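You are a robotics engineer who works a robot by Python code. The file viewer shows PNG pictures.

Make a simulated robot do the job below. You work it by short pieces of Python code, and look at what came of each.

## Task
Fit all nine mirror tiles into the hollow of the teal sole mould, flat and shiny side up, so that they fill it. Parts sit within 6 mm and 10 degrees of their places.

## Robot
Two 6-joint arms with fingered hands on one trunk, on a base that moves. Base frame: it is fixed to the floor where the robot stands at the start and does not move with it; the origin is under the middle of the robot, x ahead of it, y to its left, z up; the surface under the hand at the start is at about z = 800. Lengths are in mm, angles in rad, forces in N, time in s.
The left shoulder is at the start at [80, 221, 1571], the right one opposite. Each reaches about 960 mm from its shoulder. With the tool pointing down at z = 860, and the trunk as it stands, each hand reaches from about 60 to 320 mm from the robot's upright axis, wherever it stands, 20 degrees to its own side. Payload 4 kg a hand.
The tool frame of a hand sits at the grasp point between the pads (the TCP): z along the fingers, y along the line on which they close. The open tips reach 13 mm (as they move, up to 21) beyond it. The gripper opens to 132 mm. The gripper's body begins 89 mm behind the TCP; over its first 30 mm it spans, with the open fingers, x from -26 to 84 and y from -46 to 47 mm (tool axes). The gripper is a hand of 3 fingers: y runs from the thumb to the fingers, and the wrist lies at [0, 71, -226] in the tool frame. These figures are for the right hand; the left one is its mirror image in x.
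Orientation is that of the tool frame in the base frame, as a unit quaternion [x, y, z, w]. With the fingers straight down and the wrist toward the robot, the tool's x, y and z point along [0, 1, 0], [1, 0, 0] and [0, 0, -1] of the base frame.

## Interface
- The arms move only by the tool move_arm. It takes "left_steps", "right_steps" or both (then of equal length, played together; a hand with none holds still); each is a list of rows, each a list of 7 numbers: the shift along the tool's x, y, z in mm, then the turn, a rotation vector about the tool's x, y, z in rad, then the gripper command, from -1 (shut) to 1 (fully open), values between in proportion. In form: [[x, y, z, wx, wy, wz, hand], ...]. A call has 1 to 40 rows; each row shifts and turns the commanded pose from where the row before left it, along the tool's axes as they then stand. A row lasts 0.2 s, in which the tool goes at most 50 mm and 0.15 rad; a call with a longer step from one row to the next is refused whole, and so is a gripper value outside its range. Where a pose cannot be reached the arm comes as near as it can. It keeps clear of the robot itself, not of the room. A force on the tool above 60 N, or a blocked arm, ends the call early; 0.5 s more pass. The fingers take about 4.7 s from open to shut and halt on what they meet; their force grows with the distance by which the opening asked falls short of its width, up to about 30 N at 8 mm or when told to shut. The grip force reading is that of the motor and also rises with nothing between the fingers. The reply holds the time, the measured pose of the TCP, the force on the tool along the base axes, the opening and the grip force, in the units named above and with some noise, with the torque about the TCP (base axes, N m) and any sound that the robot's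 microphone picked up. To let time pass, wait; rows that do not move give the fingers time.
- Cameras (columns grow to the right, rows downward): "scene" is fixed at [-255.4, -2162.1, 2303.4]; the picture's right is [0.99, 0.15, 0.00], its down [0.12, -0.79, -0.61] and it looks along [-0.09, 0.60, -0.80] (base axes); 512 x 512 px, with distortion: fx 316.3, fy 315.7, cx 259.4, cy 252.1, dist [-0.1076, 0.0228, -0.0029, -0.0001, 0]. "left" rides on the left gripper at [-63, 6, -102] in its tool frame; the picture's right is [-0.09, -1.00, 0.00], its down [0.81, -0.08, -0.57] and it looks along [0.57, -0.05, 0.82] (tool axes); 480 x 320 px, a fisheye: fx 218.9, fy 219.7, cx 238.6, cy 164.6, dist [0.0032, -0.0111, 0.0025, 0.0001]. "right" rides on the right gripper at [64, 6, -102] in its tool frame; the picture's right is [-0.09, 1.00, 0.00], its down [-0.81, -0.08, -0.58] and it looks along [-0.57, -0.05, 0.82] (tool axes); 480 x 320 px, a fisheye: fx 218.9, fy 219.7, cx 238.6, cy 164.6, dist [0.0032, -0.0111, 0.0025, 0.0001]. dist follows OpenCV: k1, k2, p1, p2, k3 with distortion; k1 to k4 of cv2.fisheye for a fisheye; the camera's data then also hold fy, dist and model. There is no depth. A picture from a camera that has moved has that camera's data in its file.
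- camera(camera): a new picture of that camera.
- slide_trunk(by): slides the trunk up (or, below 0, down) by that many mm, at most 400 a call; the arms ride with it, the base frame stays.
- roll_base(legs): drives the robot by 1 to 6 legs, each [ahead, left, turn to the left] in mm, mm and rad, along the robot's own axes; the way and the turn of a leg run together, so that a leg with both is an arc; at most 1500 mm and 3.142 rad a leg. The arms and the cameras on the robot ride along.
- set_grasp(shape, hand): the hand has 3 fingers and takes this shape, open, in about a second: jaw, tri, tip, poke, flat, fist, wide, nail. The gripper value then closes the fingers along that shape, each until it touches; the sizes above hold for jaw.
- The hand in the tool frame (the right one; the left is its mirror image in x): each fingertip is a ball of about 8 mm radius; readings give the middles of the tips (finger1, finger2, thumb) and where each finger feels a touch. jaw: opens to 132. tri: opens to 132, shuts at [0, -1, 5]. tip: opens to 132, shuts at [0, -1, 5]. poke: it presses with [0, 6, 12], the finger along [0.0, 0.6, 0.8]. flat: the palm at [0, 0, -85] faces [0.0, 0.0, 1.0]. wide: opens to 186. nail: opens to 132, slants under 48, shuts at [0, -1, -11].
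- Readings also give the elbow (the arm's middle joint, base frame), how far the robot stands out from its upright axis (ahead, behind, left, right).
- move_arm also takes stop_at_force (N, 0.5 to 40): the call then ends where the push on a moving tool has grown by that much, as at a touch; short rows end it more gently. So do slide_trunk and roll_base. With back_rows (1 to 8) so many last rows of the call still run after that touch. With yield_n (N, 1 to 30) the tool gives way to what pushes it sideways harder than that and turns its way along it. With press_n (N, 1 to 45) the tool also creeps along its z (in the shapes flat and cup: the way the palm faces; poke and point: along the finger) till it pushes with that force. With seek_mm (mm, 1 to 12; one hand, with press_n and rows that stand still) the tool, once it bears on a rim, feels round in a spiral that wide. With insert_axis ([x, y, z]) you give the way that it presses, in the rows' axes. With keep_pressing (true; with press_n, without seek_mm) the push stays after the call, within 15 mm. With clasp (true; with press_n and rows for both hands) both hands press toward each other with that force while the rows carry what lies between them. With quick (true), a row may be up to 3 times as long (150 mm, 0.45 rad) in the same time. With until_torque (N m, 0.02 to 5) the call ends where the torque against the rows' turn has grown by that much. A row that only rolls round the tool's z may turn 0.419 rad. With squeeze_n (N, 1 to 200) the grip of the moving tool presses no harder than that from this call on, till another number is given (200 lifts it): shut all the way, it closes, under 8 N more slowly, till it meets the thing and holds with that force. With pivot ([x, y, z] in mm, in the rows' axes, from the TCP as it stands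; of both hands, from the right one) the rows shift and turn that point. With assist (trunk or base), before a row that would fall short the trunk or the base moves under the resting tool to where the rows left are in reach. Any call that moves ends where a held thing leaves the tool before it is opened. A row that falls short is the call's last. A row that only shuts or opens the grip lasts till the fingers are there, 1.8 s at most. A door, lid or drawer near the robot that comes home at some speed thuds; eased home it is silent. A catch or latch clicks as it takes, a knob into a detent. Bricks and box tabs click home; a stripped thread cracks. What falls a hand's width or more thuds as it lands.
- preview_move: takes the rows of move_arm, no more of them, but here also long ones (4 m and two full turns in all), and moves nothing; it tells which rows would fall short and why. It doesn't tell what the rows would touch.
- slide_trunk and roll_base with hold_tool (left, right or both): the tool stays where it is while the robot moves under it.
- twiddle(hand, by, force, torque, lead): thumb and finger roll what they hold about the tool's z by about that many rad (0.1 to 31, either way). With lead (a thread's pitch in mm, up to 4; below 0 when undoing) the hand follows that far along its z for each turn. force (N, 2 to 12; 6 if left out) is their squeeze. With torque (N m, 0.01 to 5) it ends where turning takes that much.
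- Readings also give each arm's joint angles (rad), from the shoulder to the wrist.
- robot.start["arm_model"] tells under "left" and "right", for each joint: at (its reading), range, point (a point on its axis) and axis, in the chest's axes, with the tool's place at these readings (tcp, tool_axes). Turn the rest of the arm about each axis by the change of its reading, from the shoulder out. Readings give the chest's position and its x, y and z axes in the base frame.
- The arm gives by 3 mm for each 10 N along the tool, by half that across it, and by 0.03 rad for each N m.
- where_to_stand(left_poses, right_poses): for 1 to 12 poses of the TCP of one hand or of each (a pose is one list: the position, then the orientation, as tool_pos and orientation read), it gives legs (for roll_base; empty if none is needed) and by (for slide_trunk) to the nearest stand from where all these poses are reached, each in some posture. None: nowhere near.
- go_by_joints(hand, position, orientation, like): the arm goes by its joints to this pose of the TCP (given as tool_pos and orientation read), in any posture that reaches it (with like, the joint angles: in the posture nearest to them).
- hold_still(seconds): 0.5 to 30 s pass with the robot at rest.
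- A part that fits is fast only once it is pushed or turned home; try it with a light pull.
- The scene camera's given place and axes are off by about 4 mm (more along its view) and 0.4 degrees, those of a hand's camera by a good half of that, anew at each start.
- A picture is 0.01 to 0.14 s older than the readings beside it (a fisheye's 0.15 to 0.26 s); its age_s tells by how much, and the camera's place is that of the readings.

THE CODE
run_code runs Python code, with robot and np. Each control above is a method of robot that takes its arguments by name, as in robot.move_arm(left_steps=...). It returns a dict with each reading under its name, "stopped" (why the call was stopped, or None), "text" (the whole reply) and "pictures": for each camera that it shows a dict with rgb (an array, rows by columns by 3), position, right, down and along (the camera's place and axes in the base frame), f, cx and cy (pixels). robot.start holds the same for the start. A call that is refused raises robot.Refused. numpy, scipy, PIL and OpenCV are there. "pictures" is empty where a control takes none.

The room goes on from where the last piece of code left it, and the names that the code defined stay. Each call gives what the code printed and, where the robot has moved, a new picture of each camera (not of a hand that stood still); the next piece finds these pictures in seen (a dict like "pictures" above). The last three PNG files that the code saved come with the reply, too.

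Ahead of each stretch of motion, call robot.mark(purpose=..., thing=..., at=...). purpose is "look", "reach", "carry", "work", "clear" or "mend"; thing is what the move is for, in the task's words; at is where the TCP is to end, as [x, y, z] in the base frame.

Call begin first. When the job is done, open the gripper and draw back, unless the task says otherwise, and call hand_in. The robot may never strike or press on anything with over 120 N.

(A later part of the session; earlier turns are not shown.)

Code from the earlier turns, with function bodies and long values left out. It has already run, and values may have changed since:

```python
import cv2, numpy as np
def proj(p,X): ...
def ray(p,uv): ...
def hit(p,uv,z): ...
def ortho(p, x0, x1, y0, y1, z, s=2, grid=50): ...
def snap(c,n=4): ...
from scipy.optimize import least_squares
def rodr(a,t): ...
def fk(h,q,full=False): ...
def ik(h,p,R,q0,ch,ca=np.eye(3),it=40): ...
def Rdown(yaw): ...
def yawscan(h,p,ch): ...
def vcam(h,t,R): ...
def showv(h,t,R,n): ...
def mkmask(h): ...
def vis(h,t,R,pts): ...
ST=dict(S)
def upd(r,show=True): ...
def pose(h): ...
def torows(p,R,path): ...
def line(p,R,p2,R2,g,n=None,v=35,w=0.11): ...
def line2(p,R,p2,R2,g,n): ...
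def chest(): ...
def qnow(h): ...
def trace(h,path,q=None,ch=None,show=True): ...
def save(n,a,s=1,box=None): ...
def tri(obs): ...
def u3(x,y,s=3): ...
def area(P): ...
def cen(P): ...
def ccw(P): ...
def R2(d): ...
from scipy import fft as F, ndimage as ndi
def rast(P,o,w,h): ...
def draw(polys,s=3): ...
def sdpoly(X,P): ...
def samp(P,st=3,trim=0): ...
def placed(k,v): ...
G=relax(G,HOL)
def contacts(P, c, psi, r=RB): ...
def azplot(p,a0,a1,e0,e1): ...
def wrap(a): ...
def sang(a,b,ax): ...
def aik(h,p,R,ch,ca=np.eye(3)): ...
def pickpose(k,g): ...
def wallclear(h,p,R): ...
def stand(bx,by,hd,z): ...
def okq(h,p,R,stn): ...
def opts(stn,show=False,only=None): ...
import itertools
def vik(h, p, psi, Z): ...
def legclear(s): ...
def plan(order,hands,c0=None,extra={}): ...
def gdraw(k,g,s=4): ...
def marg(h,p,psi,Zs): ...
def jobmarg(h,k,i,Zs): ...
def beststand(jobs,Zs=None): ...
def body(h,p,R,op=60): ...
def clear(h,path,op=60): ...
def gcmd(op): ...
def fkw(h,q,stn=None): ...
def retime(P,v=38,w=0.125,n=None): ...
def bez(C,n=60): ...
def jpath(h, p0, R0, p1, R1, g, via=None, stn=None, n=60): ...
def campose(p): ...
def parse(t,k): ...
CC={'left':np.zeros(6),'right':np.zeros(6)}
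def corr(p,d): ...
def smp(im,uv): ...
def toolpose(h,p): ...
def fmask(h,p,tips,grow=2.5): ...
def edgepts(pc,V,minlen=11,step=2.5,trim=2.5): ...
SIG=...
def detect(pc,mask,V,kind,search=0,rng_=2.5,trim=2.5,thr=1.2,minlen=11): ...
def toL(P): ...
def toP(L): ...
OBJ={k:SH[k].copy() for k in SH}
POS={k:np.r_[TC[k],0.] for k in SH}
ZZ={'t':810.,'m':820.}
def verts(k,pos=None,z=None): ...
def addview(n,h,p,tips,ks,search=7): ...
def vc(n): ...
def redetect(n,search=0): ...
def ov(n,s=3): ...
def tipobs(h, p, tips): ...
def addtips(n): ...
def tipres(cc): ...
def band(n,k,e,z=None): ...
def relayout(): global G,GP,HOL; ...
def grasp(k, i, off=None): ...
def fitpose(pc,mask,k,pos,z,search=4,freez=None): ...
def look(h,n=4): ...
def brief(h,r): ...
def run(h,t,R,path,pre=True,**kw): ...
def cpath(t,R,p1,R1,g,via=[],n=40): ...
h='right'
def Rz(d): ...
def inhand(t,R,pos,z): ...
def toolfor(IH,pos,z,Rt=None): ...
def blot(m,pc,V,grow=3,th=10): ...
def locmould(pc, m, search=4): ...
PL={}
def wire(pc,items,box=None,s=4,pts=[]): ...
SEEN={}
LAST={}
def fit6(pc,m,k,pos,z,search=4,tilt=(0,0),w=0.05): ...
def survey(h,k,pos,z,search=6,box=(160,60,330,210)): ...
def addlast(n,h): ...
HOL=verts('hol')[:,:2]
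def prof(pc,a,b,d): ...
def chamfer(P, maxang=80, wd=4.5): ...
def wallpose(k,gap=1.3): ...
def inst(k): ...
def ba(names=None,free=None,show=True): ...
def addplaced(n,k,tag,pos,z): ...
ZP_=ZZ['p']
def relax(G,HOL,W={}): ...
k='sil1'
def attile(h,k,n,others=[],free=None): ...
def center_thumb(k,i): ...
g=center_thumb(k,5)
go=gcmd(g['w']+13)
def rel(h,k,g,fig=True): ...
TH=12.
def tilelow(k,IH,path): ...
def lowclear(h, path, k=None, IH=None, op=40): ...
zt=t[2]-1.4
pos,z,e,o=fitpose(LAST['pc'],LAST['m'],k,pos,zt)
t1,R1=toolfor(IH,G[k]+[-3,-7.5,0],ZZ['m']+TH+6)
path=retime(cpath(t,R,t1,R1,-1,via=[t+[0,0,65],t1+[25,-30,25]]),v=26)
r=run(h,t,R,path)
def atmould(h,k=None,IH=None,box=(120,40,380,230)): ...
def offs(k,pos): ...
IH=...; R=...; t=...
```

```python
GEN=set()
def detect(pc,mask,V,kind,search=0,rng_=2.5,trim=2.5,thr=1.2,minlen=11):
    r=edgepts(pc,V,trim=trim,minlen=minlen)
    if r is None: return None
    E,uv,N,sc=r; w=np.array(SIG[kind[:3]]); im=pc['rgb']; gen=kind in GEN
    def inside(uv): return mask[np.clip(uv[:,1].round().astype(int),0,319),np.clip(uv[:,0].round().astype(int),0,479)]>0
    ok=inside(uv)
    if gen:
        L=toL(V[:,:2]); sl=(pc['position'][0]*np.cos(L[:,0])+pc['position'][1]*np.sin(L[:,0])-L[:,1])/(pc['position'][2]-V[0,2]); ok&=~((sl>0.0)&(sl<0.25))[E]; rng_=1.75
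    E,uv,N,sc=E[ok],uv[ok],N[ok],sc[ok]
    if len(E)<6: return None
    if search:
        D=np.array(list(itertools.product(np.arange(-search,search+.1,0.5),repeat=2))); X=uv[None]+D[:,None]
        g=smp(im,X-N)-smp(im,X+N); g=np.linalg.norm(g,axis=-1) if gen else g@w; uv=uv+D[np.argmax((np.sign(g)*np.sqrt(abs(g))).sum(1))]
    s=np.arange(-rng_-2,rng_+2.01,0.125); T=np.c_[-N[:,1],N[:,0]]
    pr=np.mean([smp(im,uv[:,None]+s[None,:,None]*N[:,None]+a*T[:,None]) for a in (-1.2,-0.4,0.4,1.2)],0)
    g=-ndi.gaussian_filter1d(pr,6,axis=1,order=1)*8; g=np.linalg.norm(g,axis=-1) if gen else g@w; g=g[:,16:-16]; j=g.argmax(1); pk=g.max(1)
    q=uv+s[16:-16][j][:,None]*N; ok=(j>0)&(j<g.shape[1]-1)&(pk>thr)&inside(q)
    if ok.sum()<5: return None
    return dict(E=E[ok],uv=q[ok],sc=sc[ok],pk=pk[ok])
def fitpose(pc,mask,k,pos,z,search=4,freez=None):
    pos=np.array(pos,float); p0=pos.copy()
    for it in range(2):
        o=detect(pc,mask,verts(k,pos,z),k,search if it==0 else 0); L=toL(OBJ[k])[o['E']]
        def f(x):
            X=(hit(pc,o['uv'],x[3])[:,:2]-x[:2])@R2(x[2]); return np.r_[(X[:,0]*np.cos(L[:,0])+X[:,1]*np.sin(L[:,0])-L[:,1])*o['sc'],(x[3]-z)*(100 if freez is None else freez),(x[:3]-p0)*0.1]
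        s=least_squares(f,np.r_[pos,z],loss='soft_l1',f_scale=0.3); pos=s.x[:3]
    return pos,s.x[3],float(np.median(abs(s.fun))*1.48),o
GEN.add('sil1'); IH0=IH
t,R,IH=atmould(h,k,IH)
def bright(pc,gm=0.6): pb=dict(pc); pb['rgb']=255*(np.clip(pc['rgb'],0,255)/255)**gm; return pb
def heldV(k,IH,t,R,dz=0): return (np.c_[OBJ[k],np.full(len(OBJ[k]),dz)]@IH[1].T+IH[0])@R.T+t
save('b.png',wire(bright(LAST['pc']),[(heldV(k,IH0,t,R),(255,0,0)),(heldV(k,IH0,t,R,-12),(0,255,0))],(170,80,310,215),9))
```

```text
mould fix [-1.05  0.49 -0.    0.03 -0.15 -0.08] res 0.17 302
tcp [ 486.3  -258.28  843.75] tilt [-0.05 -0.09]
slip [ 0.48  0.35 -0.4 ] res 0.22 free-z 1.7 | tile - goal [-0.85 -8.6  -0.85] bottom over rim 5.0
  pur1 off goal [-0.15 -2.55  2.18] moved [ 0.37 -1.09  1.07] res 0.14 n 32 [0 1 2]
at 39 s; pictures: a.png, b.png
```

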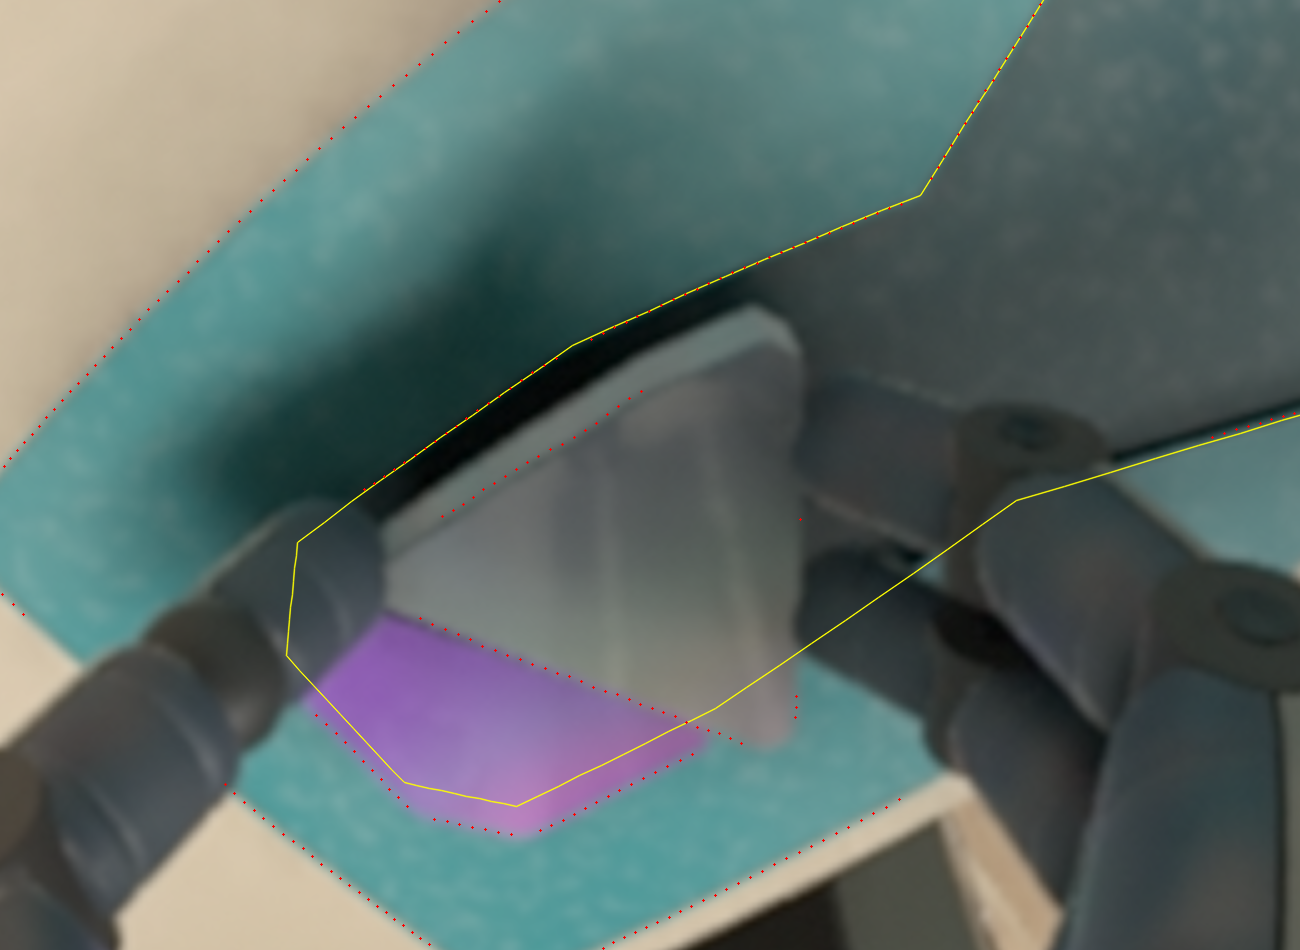

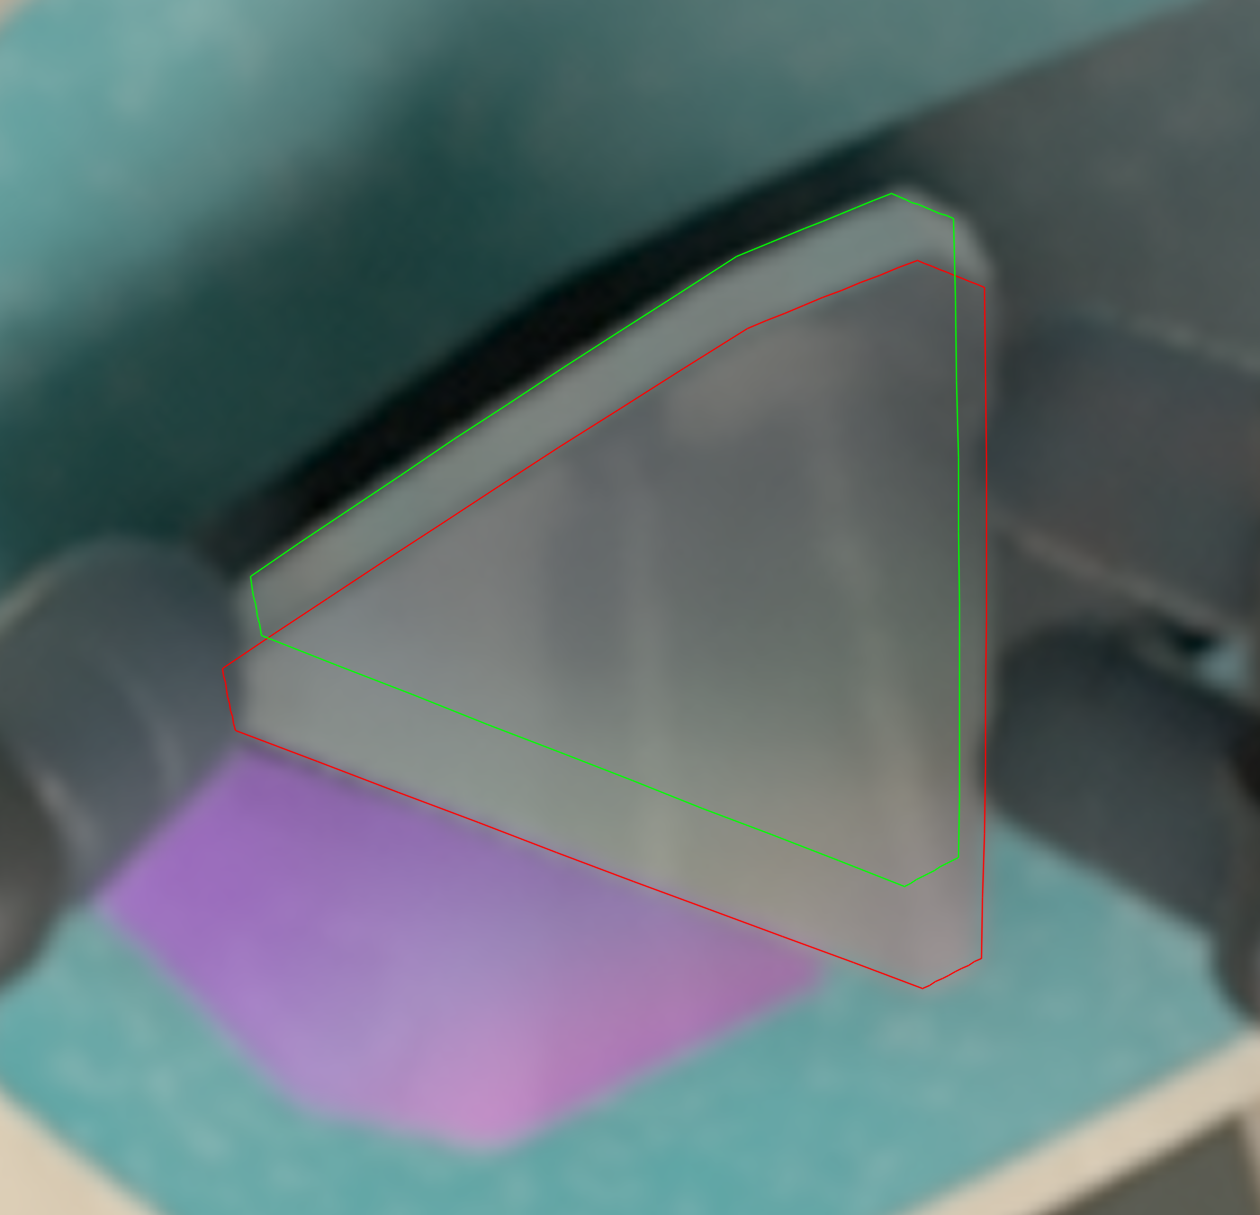

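```python
addlast('r8',h); PROT=(8.2,0.25); POS['pur1@c']=SEEN['pur1']; ba(show=1); ZP_=ZZ['m']+8.2; relayout()
IH=IH0; t,R,_=atmould(h,k,IH); PL['pur1']=(PL['pur1']+SEEN['pur1'])/2
def room(k,IH,t,R,tips):
    P=heldV(k,IH,t,R,-TH)[:,:2]; X=samp(P,2); B=(np.array(tips)@R.T+t)[:,:2]
    return dict(rim=round(float(-sdpoly(X,HOL).max()),1),**{j:(round(float(sdpoly(X,placed(j,PL[j])).min()),1),round(float(sdpoly(B,placed(j,PL[j])).min()-8),1)) for j in PL if sdpoly(np.vstack([X,B]),placed(j,PL[j])).min()<16},balls_to_rim=(-sdpoly(B,HOL)).round())
t1,R1=toolfor(IH,G[k]+[-2.3,-6,0],837); t1[2]=ZZ['m']+13.0; print(room(k,IH,t1,R1,ST[h+'_fingertips']))
go=gcmd(g['w']+10)
robot.mark(purpose='carry',thing='silver triangular mirror tile',at=t1.tolist())
r=run(h,t,R,[(t1+[0,0,2.5],R1,-1),(t1,R1,-1)],pre=False)
t,R,_=atmould(h,k,IH); rm=room(k,IH,t,R,ST[h+'_fingertips']); print(rm)
if rm['rim']>1.0 and rm['pur1'][0]>0.5 and abs(ST[h+'_force'][2])<3.5:
    run(h,t,R,[(t,R,go)],pre=False)
    t,R,pos,z=survey(h,k,LAST['cur'][0],ZP_,3); print(offs(k,pos))
```

```text
CC {'left': array([ 0.81,  1.1 ,  4.27, -0.09, -0.03, -0.04]), 'right': array([ 1.17,  0.67, -5.14, -0.07,  0.35,  0.01])}
z [812.9  825.28 833.75] [0.65 0.51 0.54]
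r8 [-1.05  0.28 -0.11 -0.01 -0.04 -0.03] {'hol': 0.1, 'out': 0.19}
gap [0.86 1.18] rms 0.2508588123614807
mould fix [-0.99  0.36 -0.05  0.03 -0.09 -0.04] res 0.17 299
tcp [ 486.32 -258.51  843.72] tilt [-0.06 -0.01]
slip [ 0.01  1.55 -0.43] res 0.30 free-z 1.0 | tile - goal [-1.06 -8.79 -0.98] bottom over rim 5.1
  pur1 off goal [-0.88 -1.88  2.21] moved [-0.22 -0.71  1.14] res 0.15 n 33 [0 1 2]
{'rim': 1.2, 'pur1': (2.8, -5.0), 'balls_to_rim': array([20., 12.,  1.])}
stopped: | None | t: 40.2 | right_tool_pos: [485.2, -253.9, 839.2] | right_orientation: [0.981, -0.194, 0.001, 0.001] | right_force: [1.8, -1.5, 0.8] | right_ft_torque: [0.03, -0.05, -0.07] | right_opening: 46.6 | right_grip_force: 4.6 | right_fingertips: [[11.7, 31.7, 5.3], [-11.8, 30.6, 5.3], [0.1, -30.7, 3.8]] | right_touch: [[12.1, 24.9, 5.3], [-11.4, 24.5, 5.5], [-2.4, -26.8, 4.7]] | right_joint angles: [-0.236, -0.435, 0.0, 1.663, 0.717, -0.909, 1.84]
mould fix [-0.25 -0.13 -2.26 -0.02 -0.49  0.45] res 0.15 296
tcp [ 485.51 -254.19  839.49] tilt [-0.   -0.12]
slip [-0.4   1.2   0.33] res 0.47 free-z -1.1 | tile - goal [-2.28 -4.77 -0.02] bottom over rim 0.8
  pur1 off goal [-0.58 -0.47  6.92] moved [-0.01  1.2   5.28] res 0.12 n 35 [0 1 2 4]
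{'rim': 1.7, 'pur1': (2.9, -4.1), 'balls_to_rim': array([20., 12.,  1.])}
stopped: | None | t: 41.6 | right_tool_pos: [484.8, -254.1, 839.3] | right_orientation: [0.981, -0.193, 0.0, 0.0] | right_force: [0.0, 0.3, 0.9] | right_mean force: [0.26, -0.37, 0.25] | right_ft_torque: [-0.03, 0.01, 0.0] | right_opening: 60.5 | right_grip_force: 0.0 | right_fingertips: [[12.0, 36.8, 4.5], [-11.7, 38.2, 6.0], [0.0, -40.1, 5.4]] | right_joint angles: [-0.237, -0.435, 0.0, 1.665, 0.717, -0.911, 1.84]
mould fix [ 0.74 -2.48 -2.37 -0.   -0.42  0.36] res 0.17 271
tcp [ 485.66 -254.75  838.94] [ 482.61 -253.27  838.43]
6dof [ 477.31 -263.65  833.46   31.45   -1.86   -2.16] off [-0.95 -6.44] 0.5 0.18 corner z [832.4 832.6 835.  835.1 834.9 833.2 833. ]
flat [ 476.57 -263.62   31.1 ] 832.1 off [-1.69 -6.41] 0.1 0.16 to rim [-2.3 -1.7 -7.3 -3.9 -1.7 -3.7 -8. ]
[-1.69 -6.4   0.14]
at 42 s; pictures: scene, right, a.png
```

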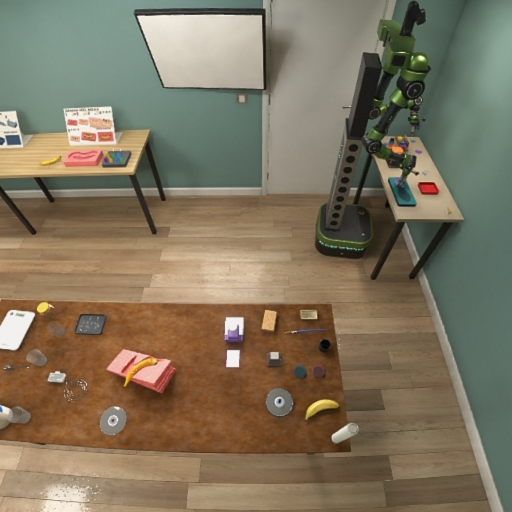

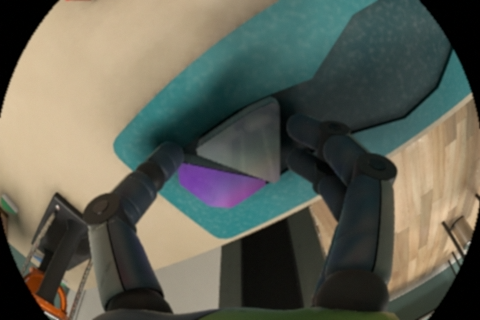

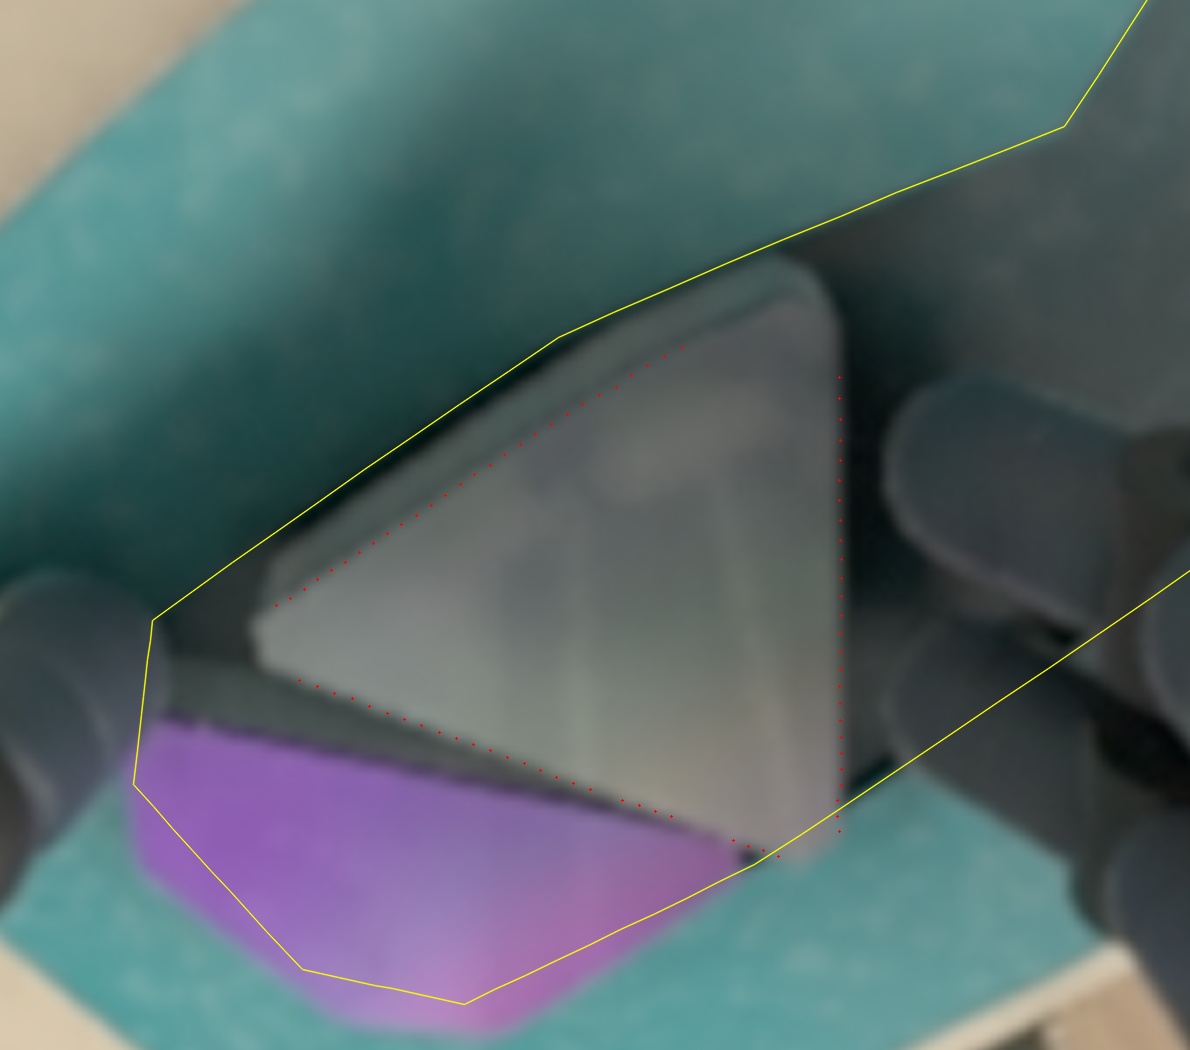

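```python
pc=LAST['pc']; m3=LAST['m'].copy(); blot(m3,pc,verts(k,pos,ZP_),1)
x,Vt,o,e=fit6(pc,m3,'pur1',SEEN['pur1']+[0,0,1],ZP_,3); print(x,e,Vt[:,2])
pf,zf,e,o=fitpose(pc,m3,'pur1',[x[0],x[1],x[3]],ZP_,3); print(offs('pur1',pf),e,sdpoly(placed('pur1',pf),HOL))
pos,_,e,_=fitpose(pc,LAST['m'],k,pos,ZP_,2)
save('a.png',draw({'pur1':placed('pur1',pf),k:placed(k,pos)},5)[:600])
A=ortho(vc('r8'),330,700,-340,30,803,3,0).mean(-1); B=ortho(pc,330,700,-340,30,803,3,0).mean(-1)
save('b.png',np.stack([A,B,B],-1)*1.4)
save('c.png',wire(bright(pc),[(verts('hol'),(255,255,0)),(verts('pur1',pf,ZP_),(255,0,0)),(verts('pur1',pf,ZP_-12),(0,255,0))],(140,110,300,230),8))
```

```text
[ 467.01 -227.34  834.01  236.06    0.04   -0.39] 0.03942857324294476 [834.11 833.92 833.85 833.88 833.91 834.21]
[ 0.2  -1.53 10.85] 0.04917267063617806 [  0.44  -1.55  -0.37  -5.81 -10.25   0.83]
at 42 s; pictures: a.png, b.png, c.png
```

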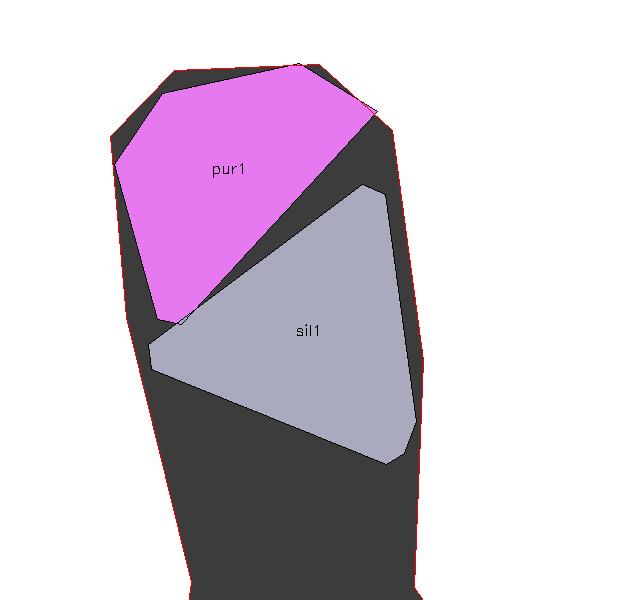

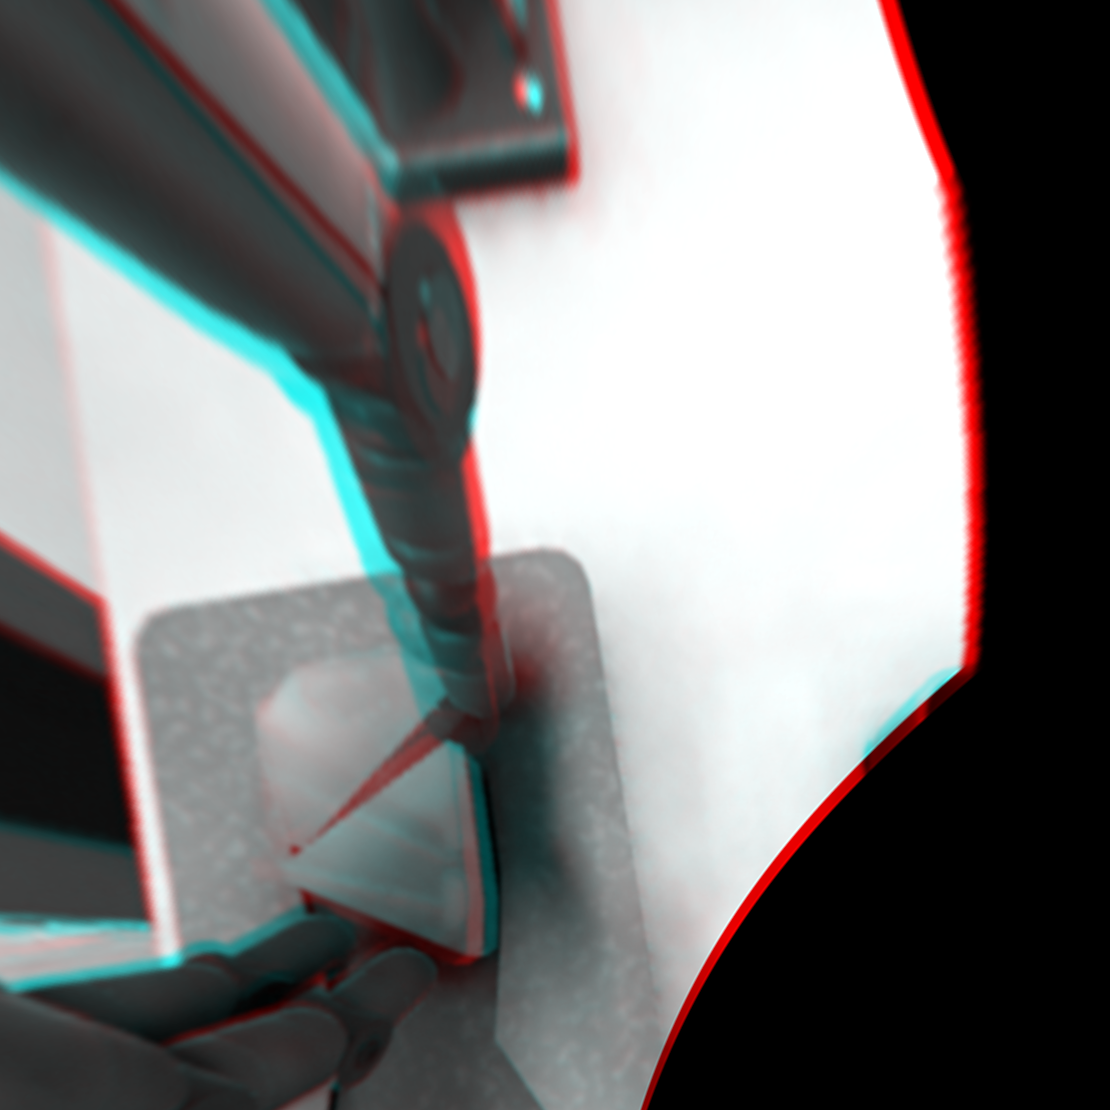

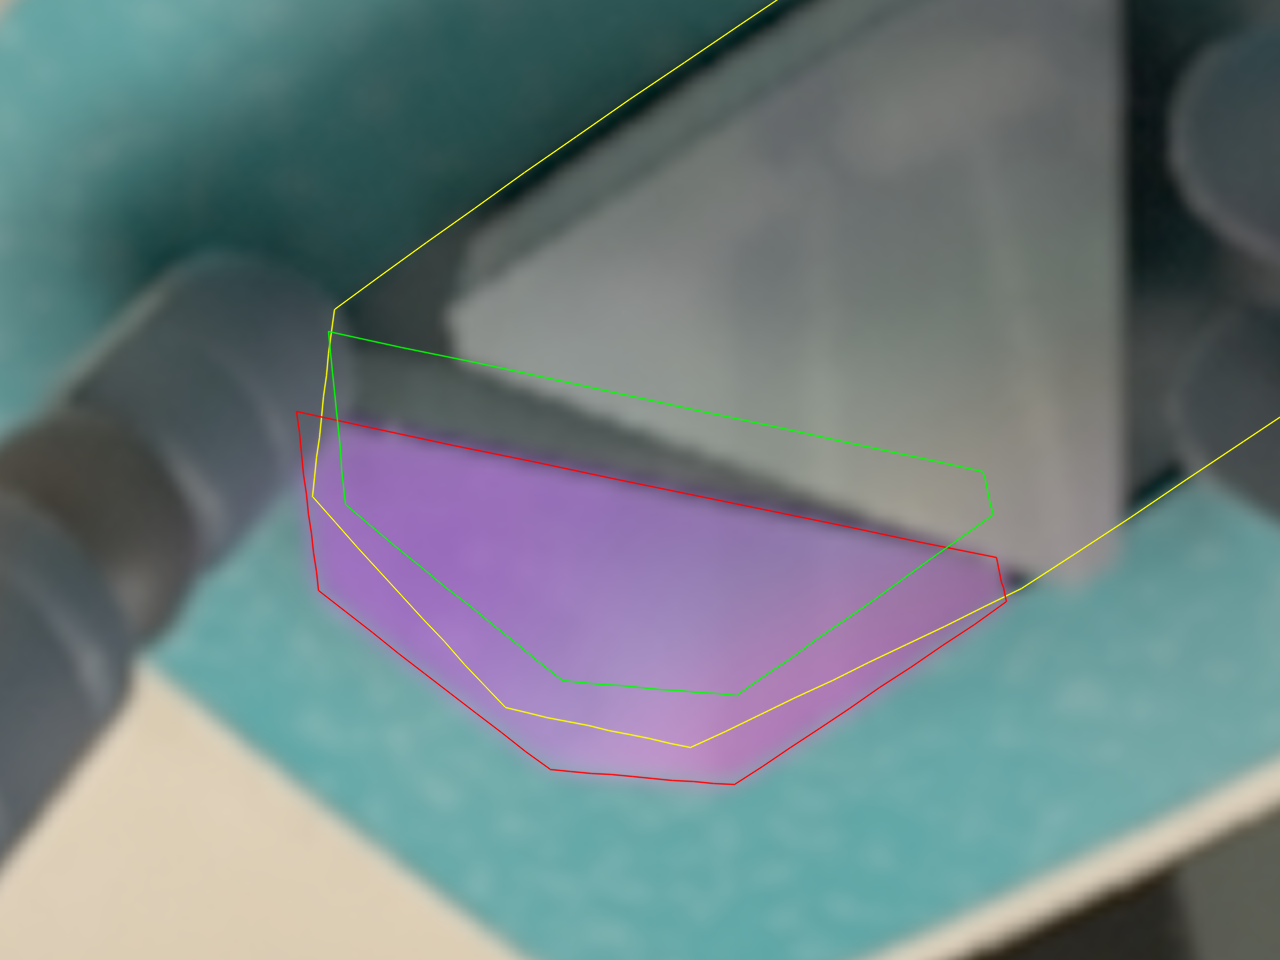

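```python
PL['pur1']=pf
def pushplan(h,k,g,pos,goal,t,side=0,extra=0):
    psi=g['psi']+goal[2]; yv=R2(psi)[:,0]; xv=R2(psi+90)[:,0]; fy=np.array(ST[h+'_fingertips'])[:2,1].mean()-7.6
    gap=(placed(k,pos)@yv).max()-fy-t[:2]@yv; d=cen(placed(k,goal))-cen(placed(k,pos)); end=(placed(k,goal)@yv).max()-fy-t[:2]@yv
    a=t[:2]+gap*yv+side*xv; b=t[:2]+(end-extra)*yv+(side+d@xv)*xv; print('gap',gap,'end',end,'side',d@xv); return np.r_[a,t[2]],np.r_[b,t[2]],Rdown(psi),yv
a,b,Rg,yv=pushplan(h,k,g,pos,G[k],t,-3,0.5)
robot.mark(purpose='work',thing='silver triangular mirror tile',at=b.tolist())
run(h,t,R,[(a,Rg,go)]+[(a+(b-a)*s,Rg,go) for s in (0.4,0.75,1)],pre=False)
t,R,pos,z=survey(h,k,G[k],ZP_,4); print(b)
def refit(j,guess,excl=[],search=3):
    pc=LAST['pc']; m3=LAST['m'].copy()
    for kk,pp in excl: blot(m3,pc,verts(kk,pp,ZP_),1,0)
    x,Vt,o,e=fit6(pc,m3,j,guess,ZP_,search); pf,zf,e2,o=fitpose(pc,m3,j,[x[0],x[1],x[3]],ZP_,2)
    print(j,'off',offs(j,pf),'res %.2f'%e2,np.unique(o['E']),'6dof z,tilt',x[[2,4,5]],'rim',(-sdpoly(placed(j,pf),HOL)).min().round(1)); return pf
PL['pur1']=refit('pur1',G['pur1']+[0,0,2],[(k,pos)]); PL[k]=refit(k,pos)
```

```text
gap -3.46046436925473 end -10.07908006240023 side -1.605838738377081
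stopped: | None | t: 43.7 | right_tool_pos: [484.0, -239.8, 838.3] | right_orientation: [0.982, -0.189, 0.0, 0.0] | right_force: [-1.1, -1.1, -0.5] | right_ft_torque: [-0.01, 0.02, 0.0] | right_opening: 60.5 | right_grip_force: 0.0 | right_fingertips: [[12.2, 37.9, 4.8], [-12.1, 38.2, 4.5], [0.4, -38.7, 3.3]] | right_touch: [[11.3, 30.8, 5.5], [-11.8, 30.5, 5.0], -] | right_joint angles: [-0.305, -0.424, 0.0, 1.655, 0.702, -0.874, 1.897]
mould fix [ 0.7  -2.08 -0.48  0.1  -0.37  0.39] res 0.17 256
tcp [ 485.12 -241.2   837.74] [ 483.19 -240.26  838.65]
6dof [ 479.35 -256.89  833.79   31.87   -3.73   -1.97] off [1.09 0.32] 0.9 0.17 corner z [832.9 833.2 836.  836.  835.7 832.5 832.2]
flat [ 478.63 -257.04   30.95] 832.2 off [0.36 0.17] -0.0 0.2 to rim [-5.7 -5.3 -5.5 -2.1  0.1 -0.7 -5. ]
[ 485.4  -243.22  838.94]
pur1 off [-0.85 -0.17  5.91] res 0.16 [0 1 2 4 5] 6dof z,tilt [834.51   0.19  -1.07] rim -0.4
sil1 off [ 1.22 -0.2   0.82] res 0.29 [1 4 6] 6dof z,tilt [833.63  -3.34  -1.94] rim -1.2
at 44 s; pictures: scene, right, a.png
```

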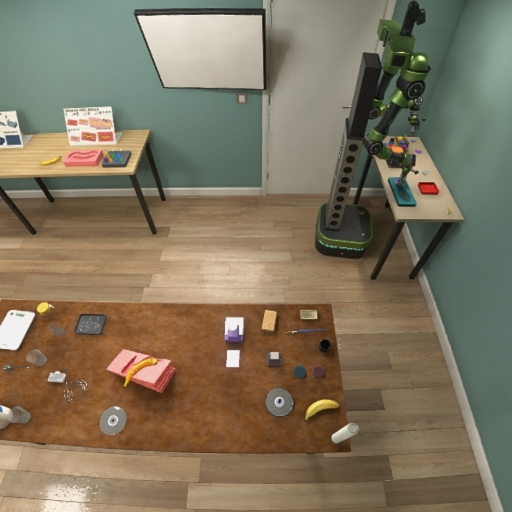

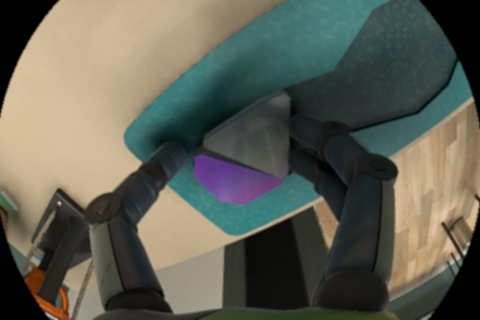

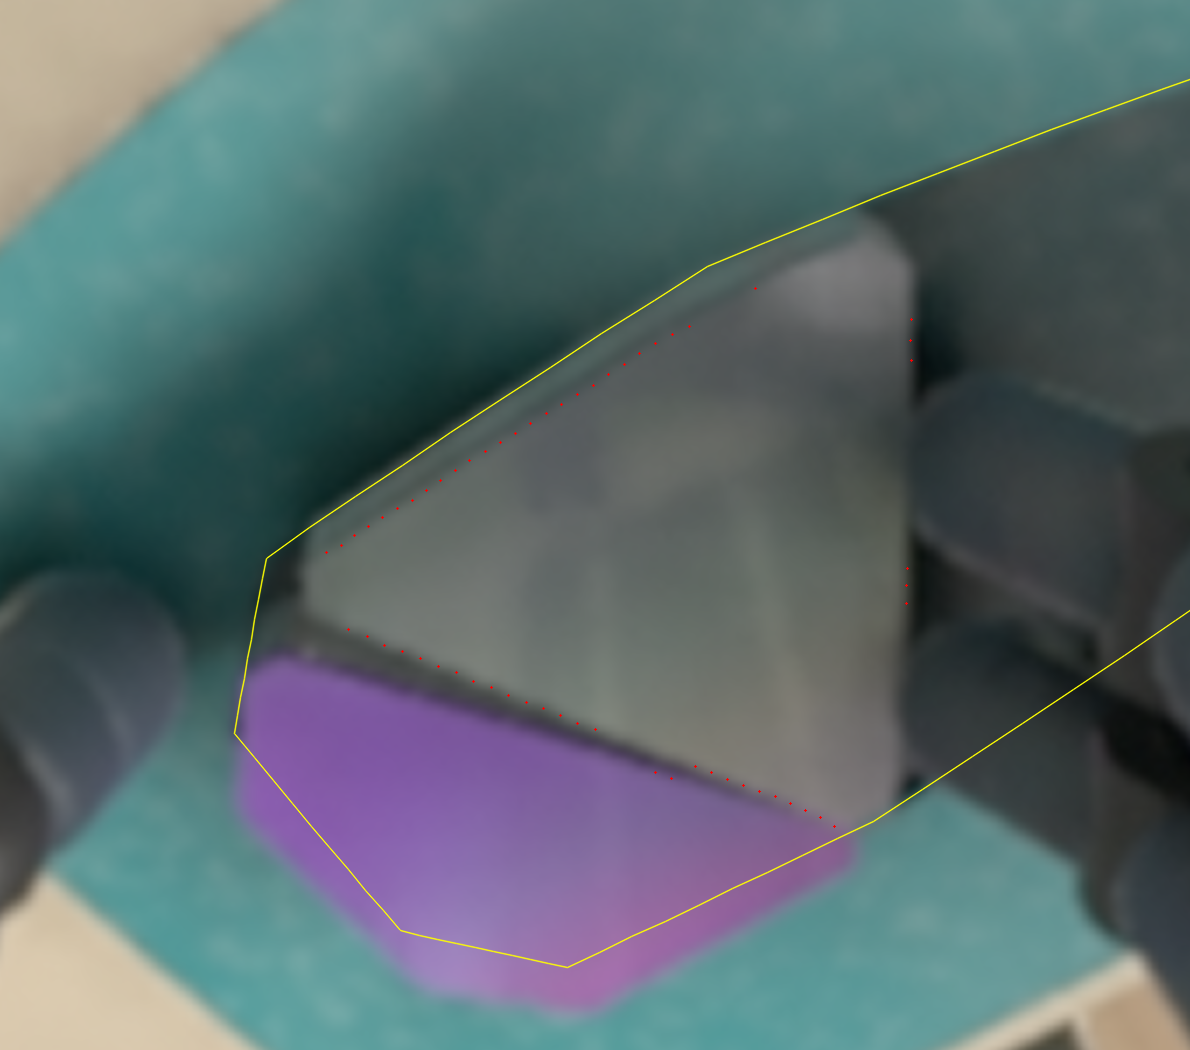

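```python
tips=np.array(ST[h+'_fingertips']); B=(tips@R.T+t)[:,:2]; s=np.arange(0,20,.25)
for nm,pp in (('now',PL['pur1']),('goal',G['pur1'])): d=sdpoly(B[2]+s[:,None]*yv,placed('pur1',pp)); dl=s[np.argmax(d<7.5)]; print(nm,dl,B[2]+dl*yv)
op=60.5-dl-1.5; tg=t+np.r_[yv*(dl/2),0]
robot.mark(purpose='mend',thing='purple heel mirror tile',at=tg.tolist())
run(h,t,R,[((t+tg)/2,R,gcmd(op)),(tg,R,gcmd(op)),(tg,R,gcmd(op))],pre=False,squeeze_n=3)
t,R,pos,z=survey(h,k,G[k],ZP_,3); PL['pur1']=refit('pur1',G['pur1']+[0,0,2],[(k,pos)]); PL[k]=refit(k,pos)
```

```text
now 6.0 [ 497.87 -211.08]
goal 7.0 [ 497.49 -212.  ]
stopped: | None | t: 44.7 | right_tool_pos: [484.1, -244.5, 838.9] | right_orientation: [0.982, -0.189, 0.0, -0.001] | right_force: [-0.5, -0.7, 0.4] | right_ft_torque: [-0.02, 0.01, -0.01] | right_opening: 52.0 | right_grip_force: 0.0 | right_fingertips: [[12.4, 34.1, 5.3], [-12.8, 33.7, 4.3], [0.5, -35.2, 4.3]] | right_joint angles: [-0.288, -0.428, 0.0, 1.658, 0.707, -0.887, 1.88]
mould fix [ 0.37 -2.83 -0.45  0.02 -0.36  0.28] res 0.16 258
tcp [ 485.1  -244.55  838.39] [ 482.62 -243.68  839.67]
6dof [ 478.79 -255.75  832.76   31.1    -1.37    1.46] off [0.52 1.46] 0.2 0.14 corner z [833.5 833.6 832.8 832.7 832.5 831.5 831.6]
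flat [ 478.95 -255.79   30.23] 832.8 off [0.69 1.42] -0.7 0.18 to rim [-6.2 -5.9 -5.5 -2.1  0.2  0.1 -4.1]
pur1 off [-1.22 -1.19  1.44] res 0.04 [0 1 2 4 5] 6dof z,tilt [833.36  -0.37   0.1 ] rim -0.1
sil1 off [ 1.    1.1  -0.69] res 0.16 [1 4 6] 6dof z,tilt [832.55  -0.59   1.56] rim -0.5
at 45 s; pictures: scene, right, a.png
```

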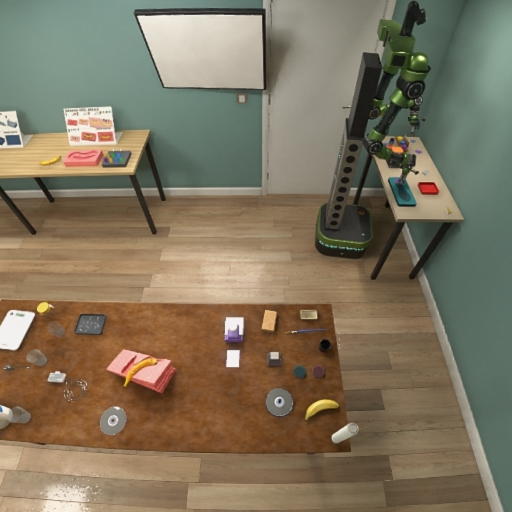

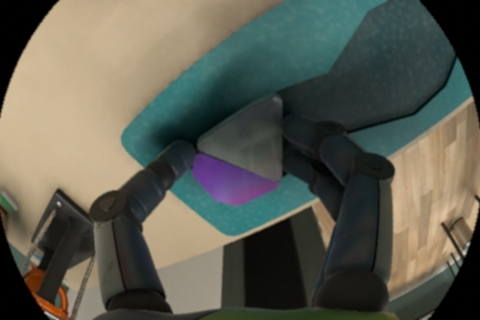

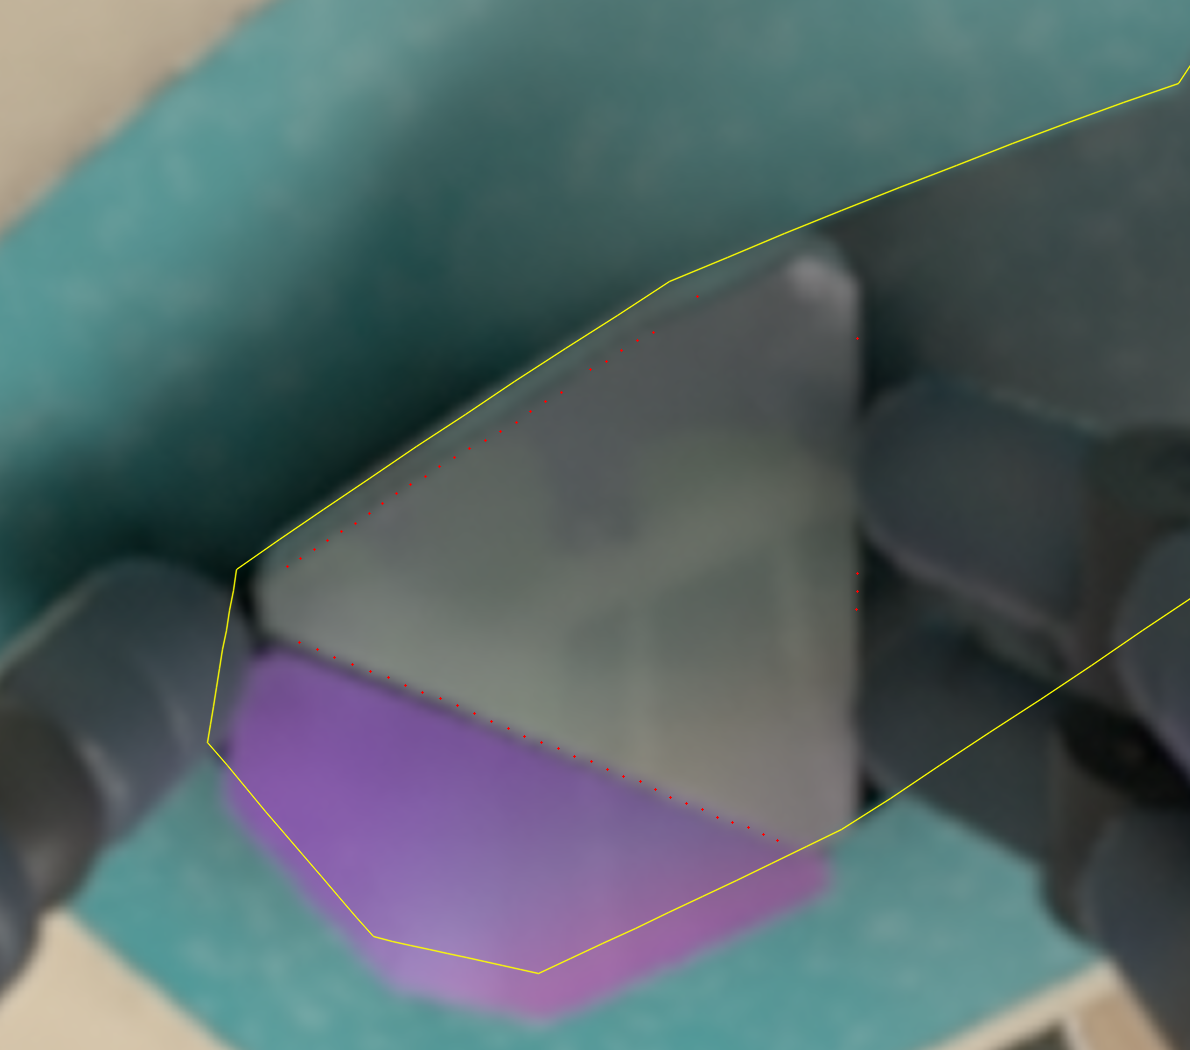

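```python
MOFF=np.array([-2.2,1.0,0.3])
k='yel'; g=center_thumb(k,1); print(g)
def goto_tile(h,k,g,t,R,opn,via2,name,z=833,back=None,v=36,dry=False,via1=(0,0,50),mid=[]):
    global go,path,tg,Rg
    tg=np.r_[POS[k][:2]+R2(POS[k][2])@g['c'],z]; Rg=Rdown(g['psi']+POS[k][2]); go=gcmd(g['w']+12)
    n1=t+[0,0,4]; n2=t+[0,0,14]; g1=gcmd(opn)
    path=[(n1,R,g1),(n2,R,g1)]+retime(jpath(h,n2,R,tg,Rg,go,via=[n2+via1,*mid,tg+via2]),v=v,w=0.135)
    Q=trace(h,path,show=False); print(len(path),'margin',Q[:,-1].min(),'err',Q[:,-2].max(),'end q',Q[-1,:6],clear(h,path),lowclear(h,path))
    if dry: return
    robot.mark(purpose='reach',thing=name,at=[tg[0],tg[1],814.5]); return run(h,t,R,path)
goto_tile(h,k,g,t+MOFF,R,56,[-40,10,35],'yellow mirror tile')
t,R=attile(h,k,'r9')
```

```text
{'psi': np.float64(174.85958269184388), 'c': array([  9.76, -10.21]), 'w': np.float64(32.35), 'ang': array([ 0.  , -0.  , -0.19])}
16 margin 0.145740563540675 err 0.0695889370893723 end q [ 0.23  0.4   0.72  0.2  -0.44  2.86] {'wall': 42, 'tray': 33} [-5, 5, 11, 22, 34, 40, 40, 60, 58, 55, 51, 46, 41, 33, 23, 18]
stopped: | None | t: 48.5 | right_tool_pos: [806.9, -476.3, 832.9] | right_orientation: [-0.677, 0.736, -0.001, -0.001] | right_force: [-0.7, -0.3, -0.3] | right_ft_torque: [-0.02, 0.02, 0.01] | right_opening: 45.1 | right_grip_force: 0.1 | right_fingertips: [[12.5, 29.9, 5.1], [-11.7, 29.5, 4.6], [0.0, -30.3, 4.0]] | right_joint angles: [0.229, 0.38, 0.0, 0.761, 0.199, -0.452, 2.85]
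CC {'left': array([ 0.81,  1.1 ,  4.24, -0.09, -0.03, -0.04]), 'right': array([ 1.18,  0.64, -5.19, -0.08,  0.34, -0.  ])}
z [812.93 825.32 833.8 ] [0.46 0.44 0.47]
r9 [-0.38 -0.44 -0.57  0.01 -0.   -0.02] {'yel': 0.19}
tcp [ 806.9  -474.38  832.32] edges [ 5.   35.96 51.05  5.   62.35] [-120.83  -56.09   27.    100.71  174.43]
at 49 s; pictures: scene, right, a.png
```

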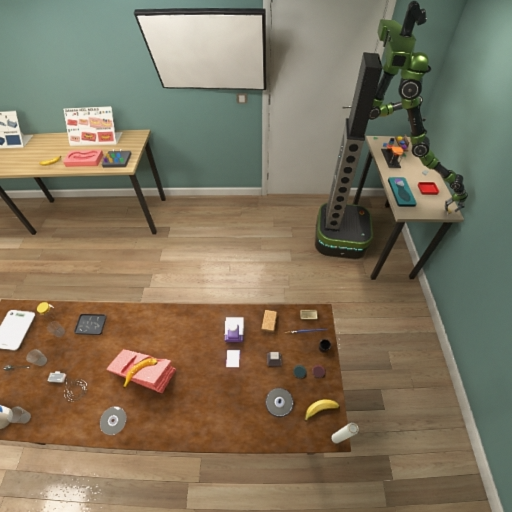

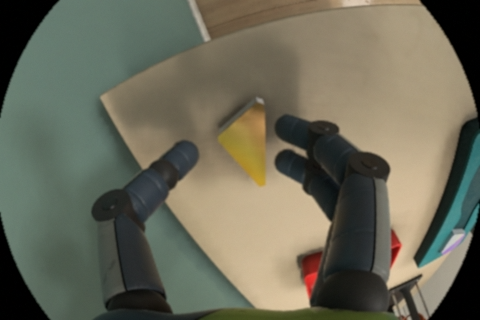

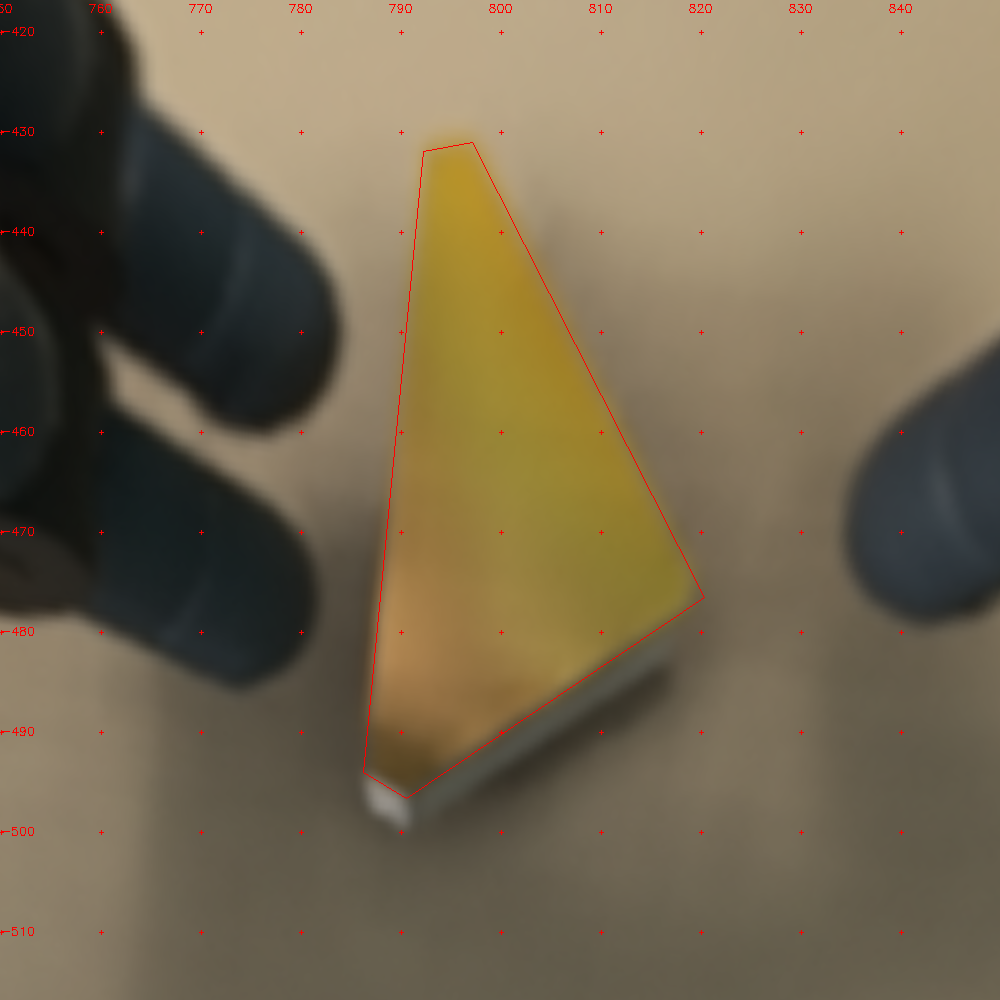

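```python
def descend(h,k,g,t,R,top=2.3):
    global go
    tg=np.r_[POS[k][:2]+R2(POS[k][2])@g['c'],ZZ['t']+top]; Rg=Rdown(g['psi']+POS[k][2]); dz=t[2]-tg[2]
    run(h,t,R,[(tg+[0,0,dz*s],Rg,go) for s in (0.78,0.42,0.13,0)],pre=False)
    t,R,pos,z,c=rel(h,k,g); return t,R,pos,z,c
def shut(h,k,g,t,R,sq=5,to=None):
    run(h,t,R,([] if to is None else [(to,R,go)])+[(t if to is None else to,R,-1)],pre=False,squeeze_n=sq); return rel(h,k,g)
g=center_thumb(k,1); print(g)
t,R,pos,z,c=descend(h,k,g,t,R); d=R.T@(c-t); top=d[2]
if abs(d[0])<1.1 and abs(d[1])<2.5 and 1<d[2]<3.0 and ST[h+'_force'][2]<3:
    t,R,pos,z,c=shut(h,k,g,t,R)
```

```text
{'psi': np.float64(174.42775836188298), 'c': array([ 9.42, -9.94]), 'w': np.float64(31.85), 'ang': array([ 0.  ,  0.  , -0.19])}
stopped: | None | t: 50.1 | right_tool_pos: [803.6, -473.7, 815.9] | right_orientation: [-0.67, 0.742, 0.002, 0.001] | right_force: [-0.3, 1.0, 0.9] | right_ft_torque: [0.0, -0.01, 0.02] | right_opening: 45.1 | right_grip_force: 0.0 | right_fingertips: [[12.5, 29.9, 5.1], [-11.7, 29.5, 4.6], [0.0, -30.3, 4.0]] | right_joint angles: [0.229, 0.421, 0.0, 0.639, 0.22, -0.375, 2.845]
tcp [ 803.31 -474.25  816.39] tile [-0.44 -0.7   0.04] 813.2 res 0.13 | grasp point in tool [ 1.35 -0.68  3.15] yaw err 0.3 tilt [-0.18  0.18]
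at 50 s; pictures: scene, right, a.png
```

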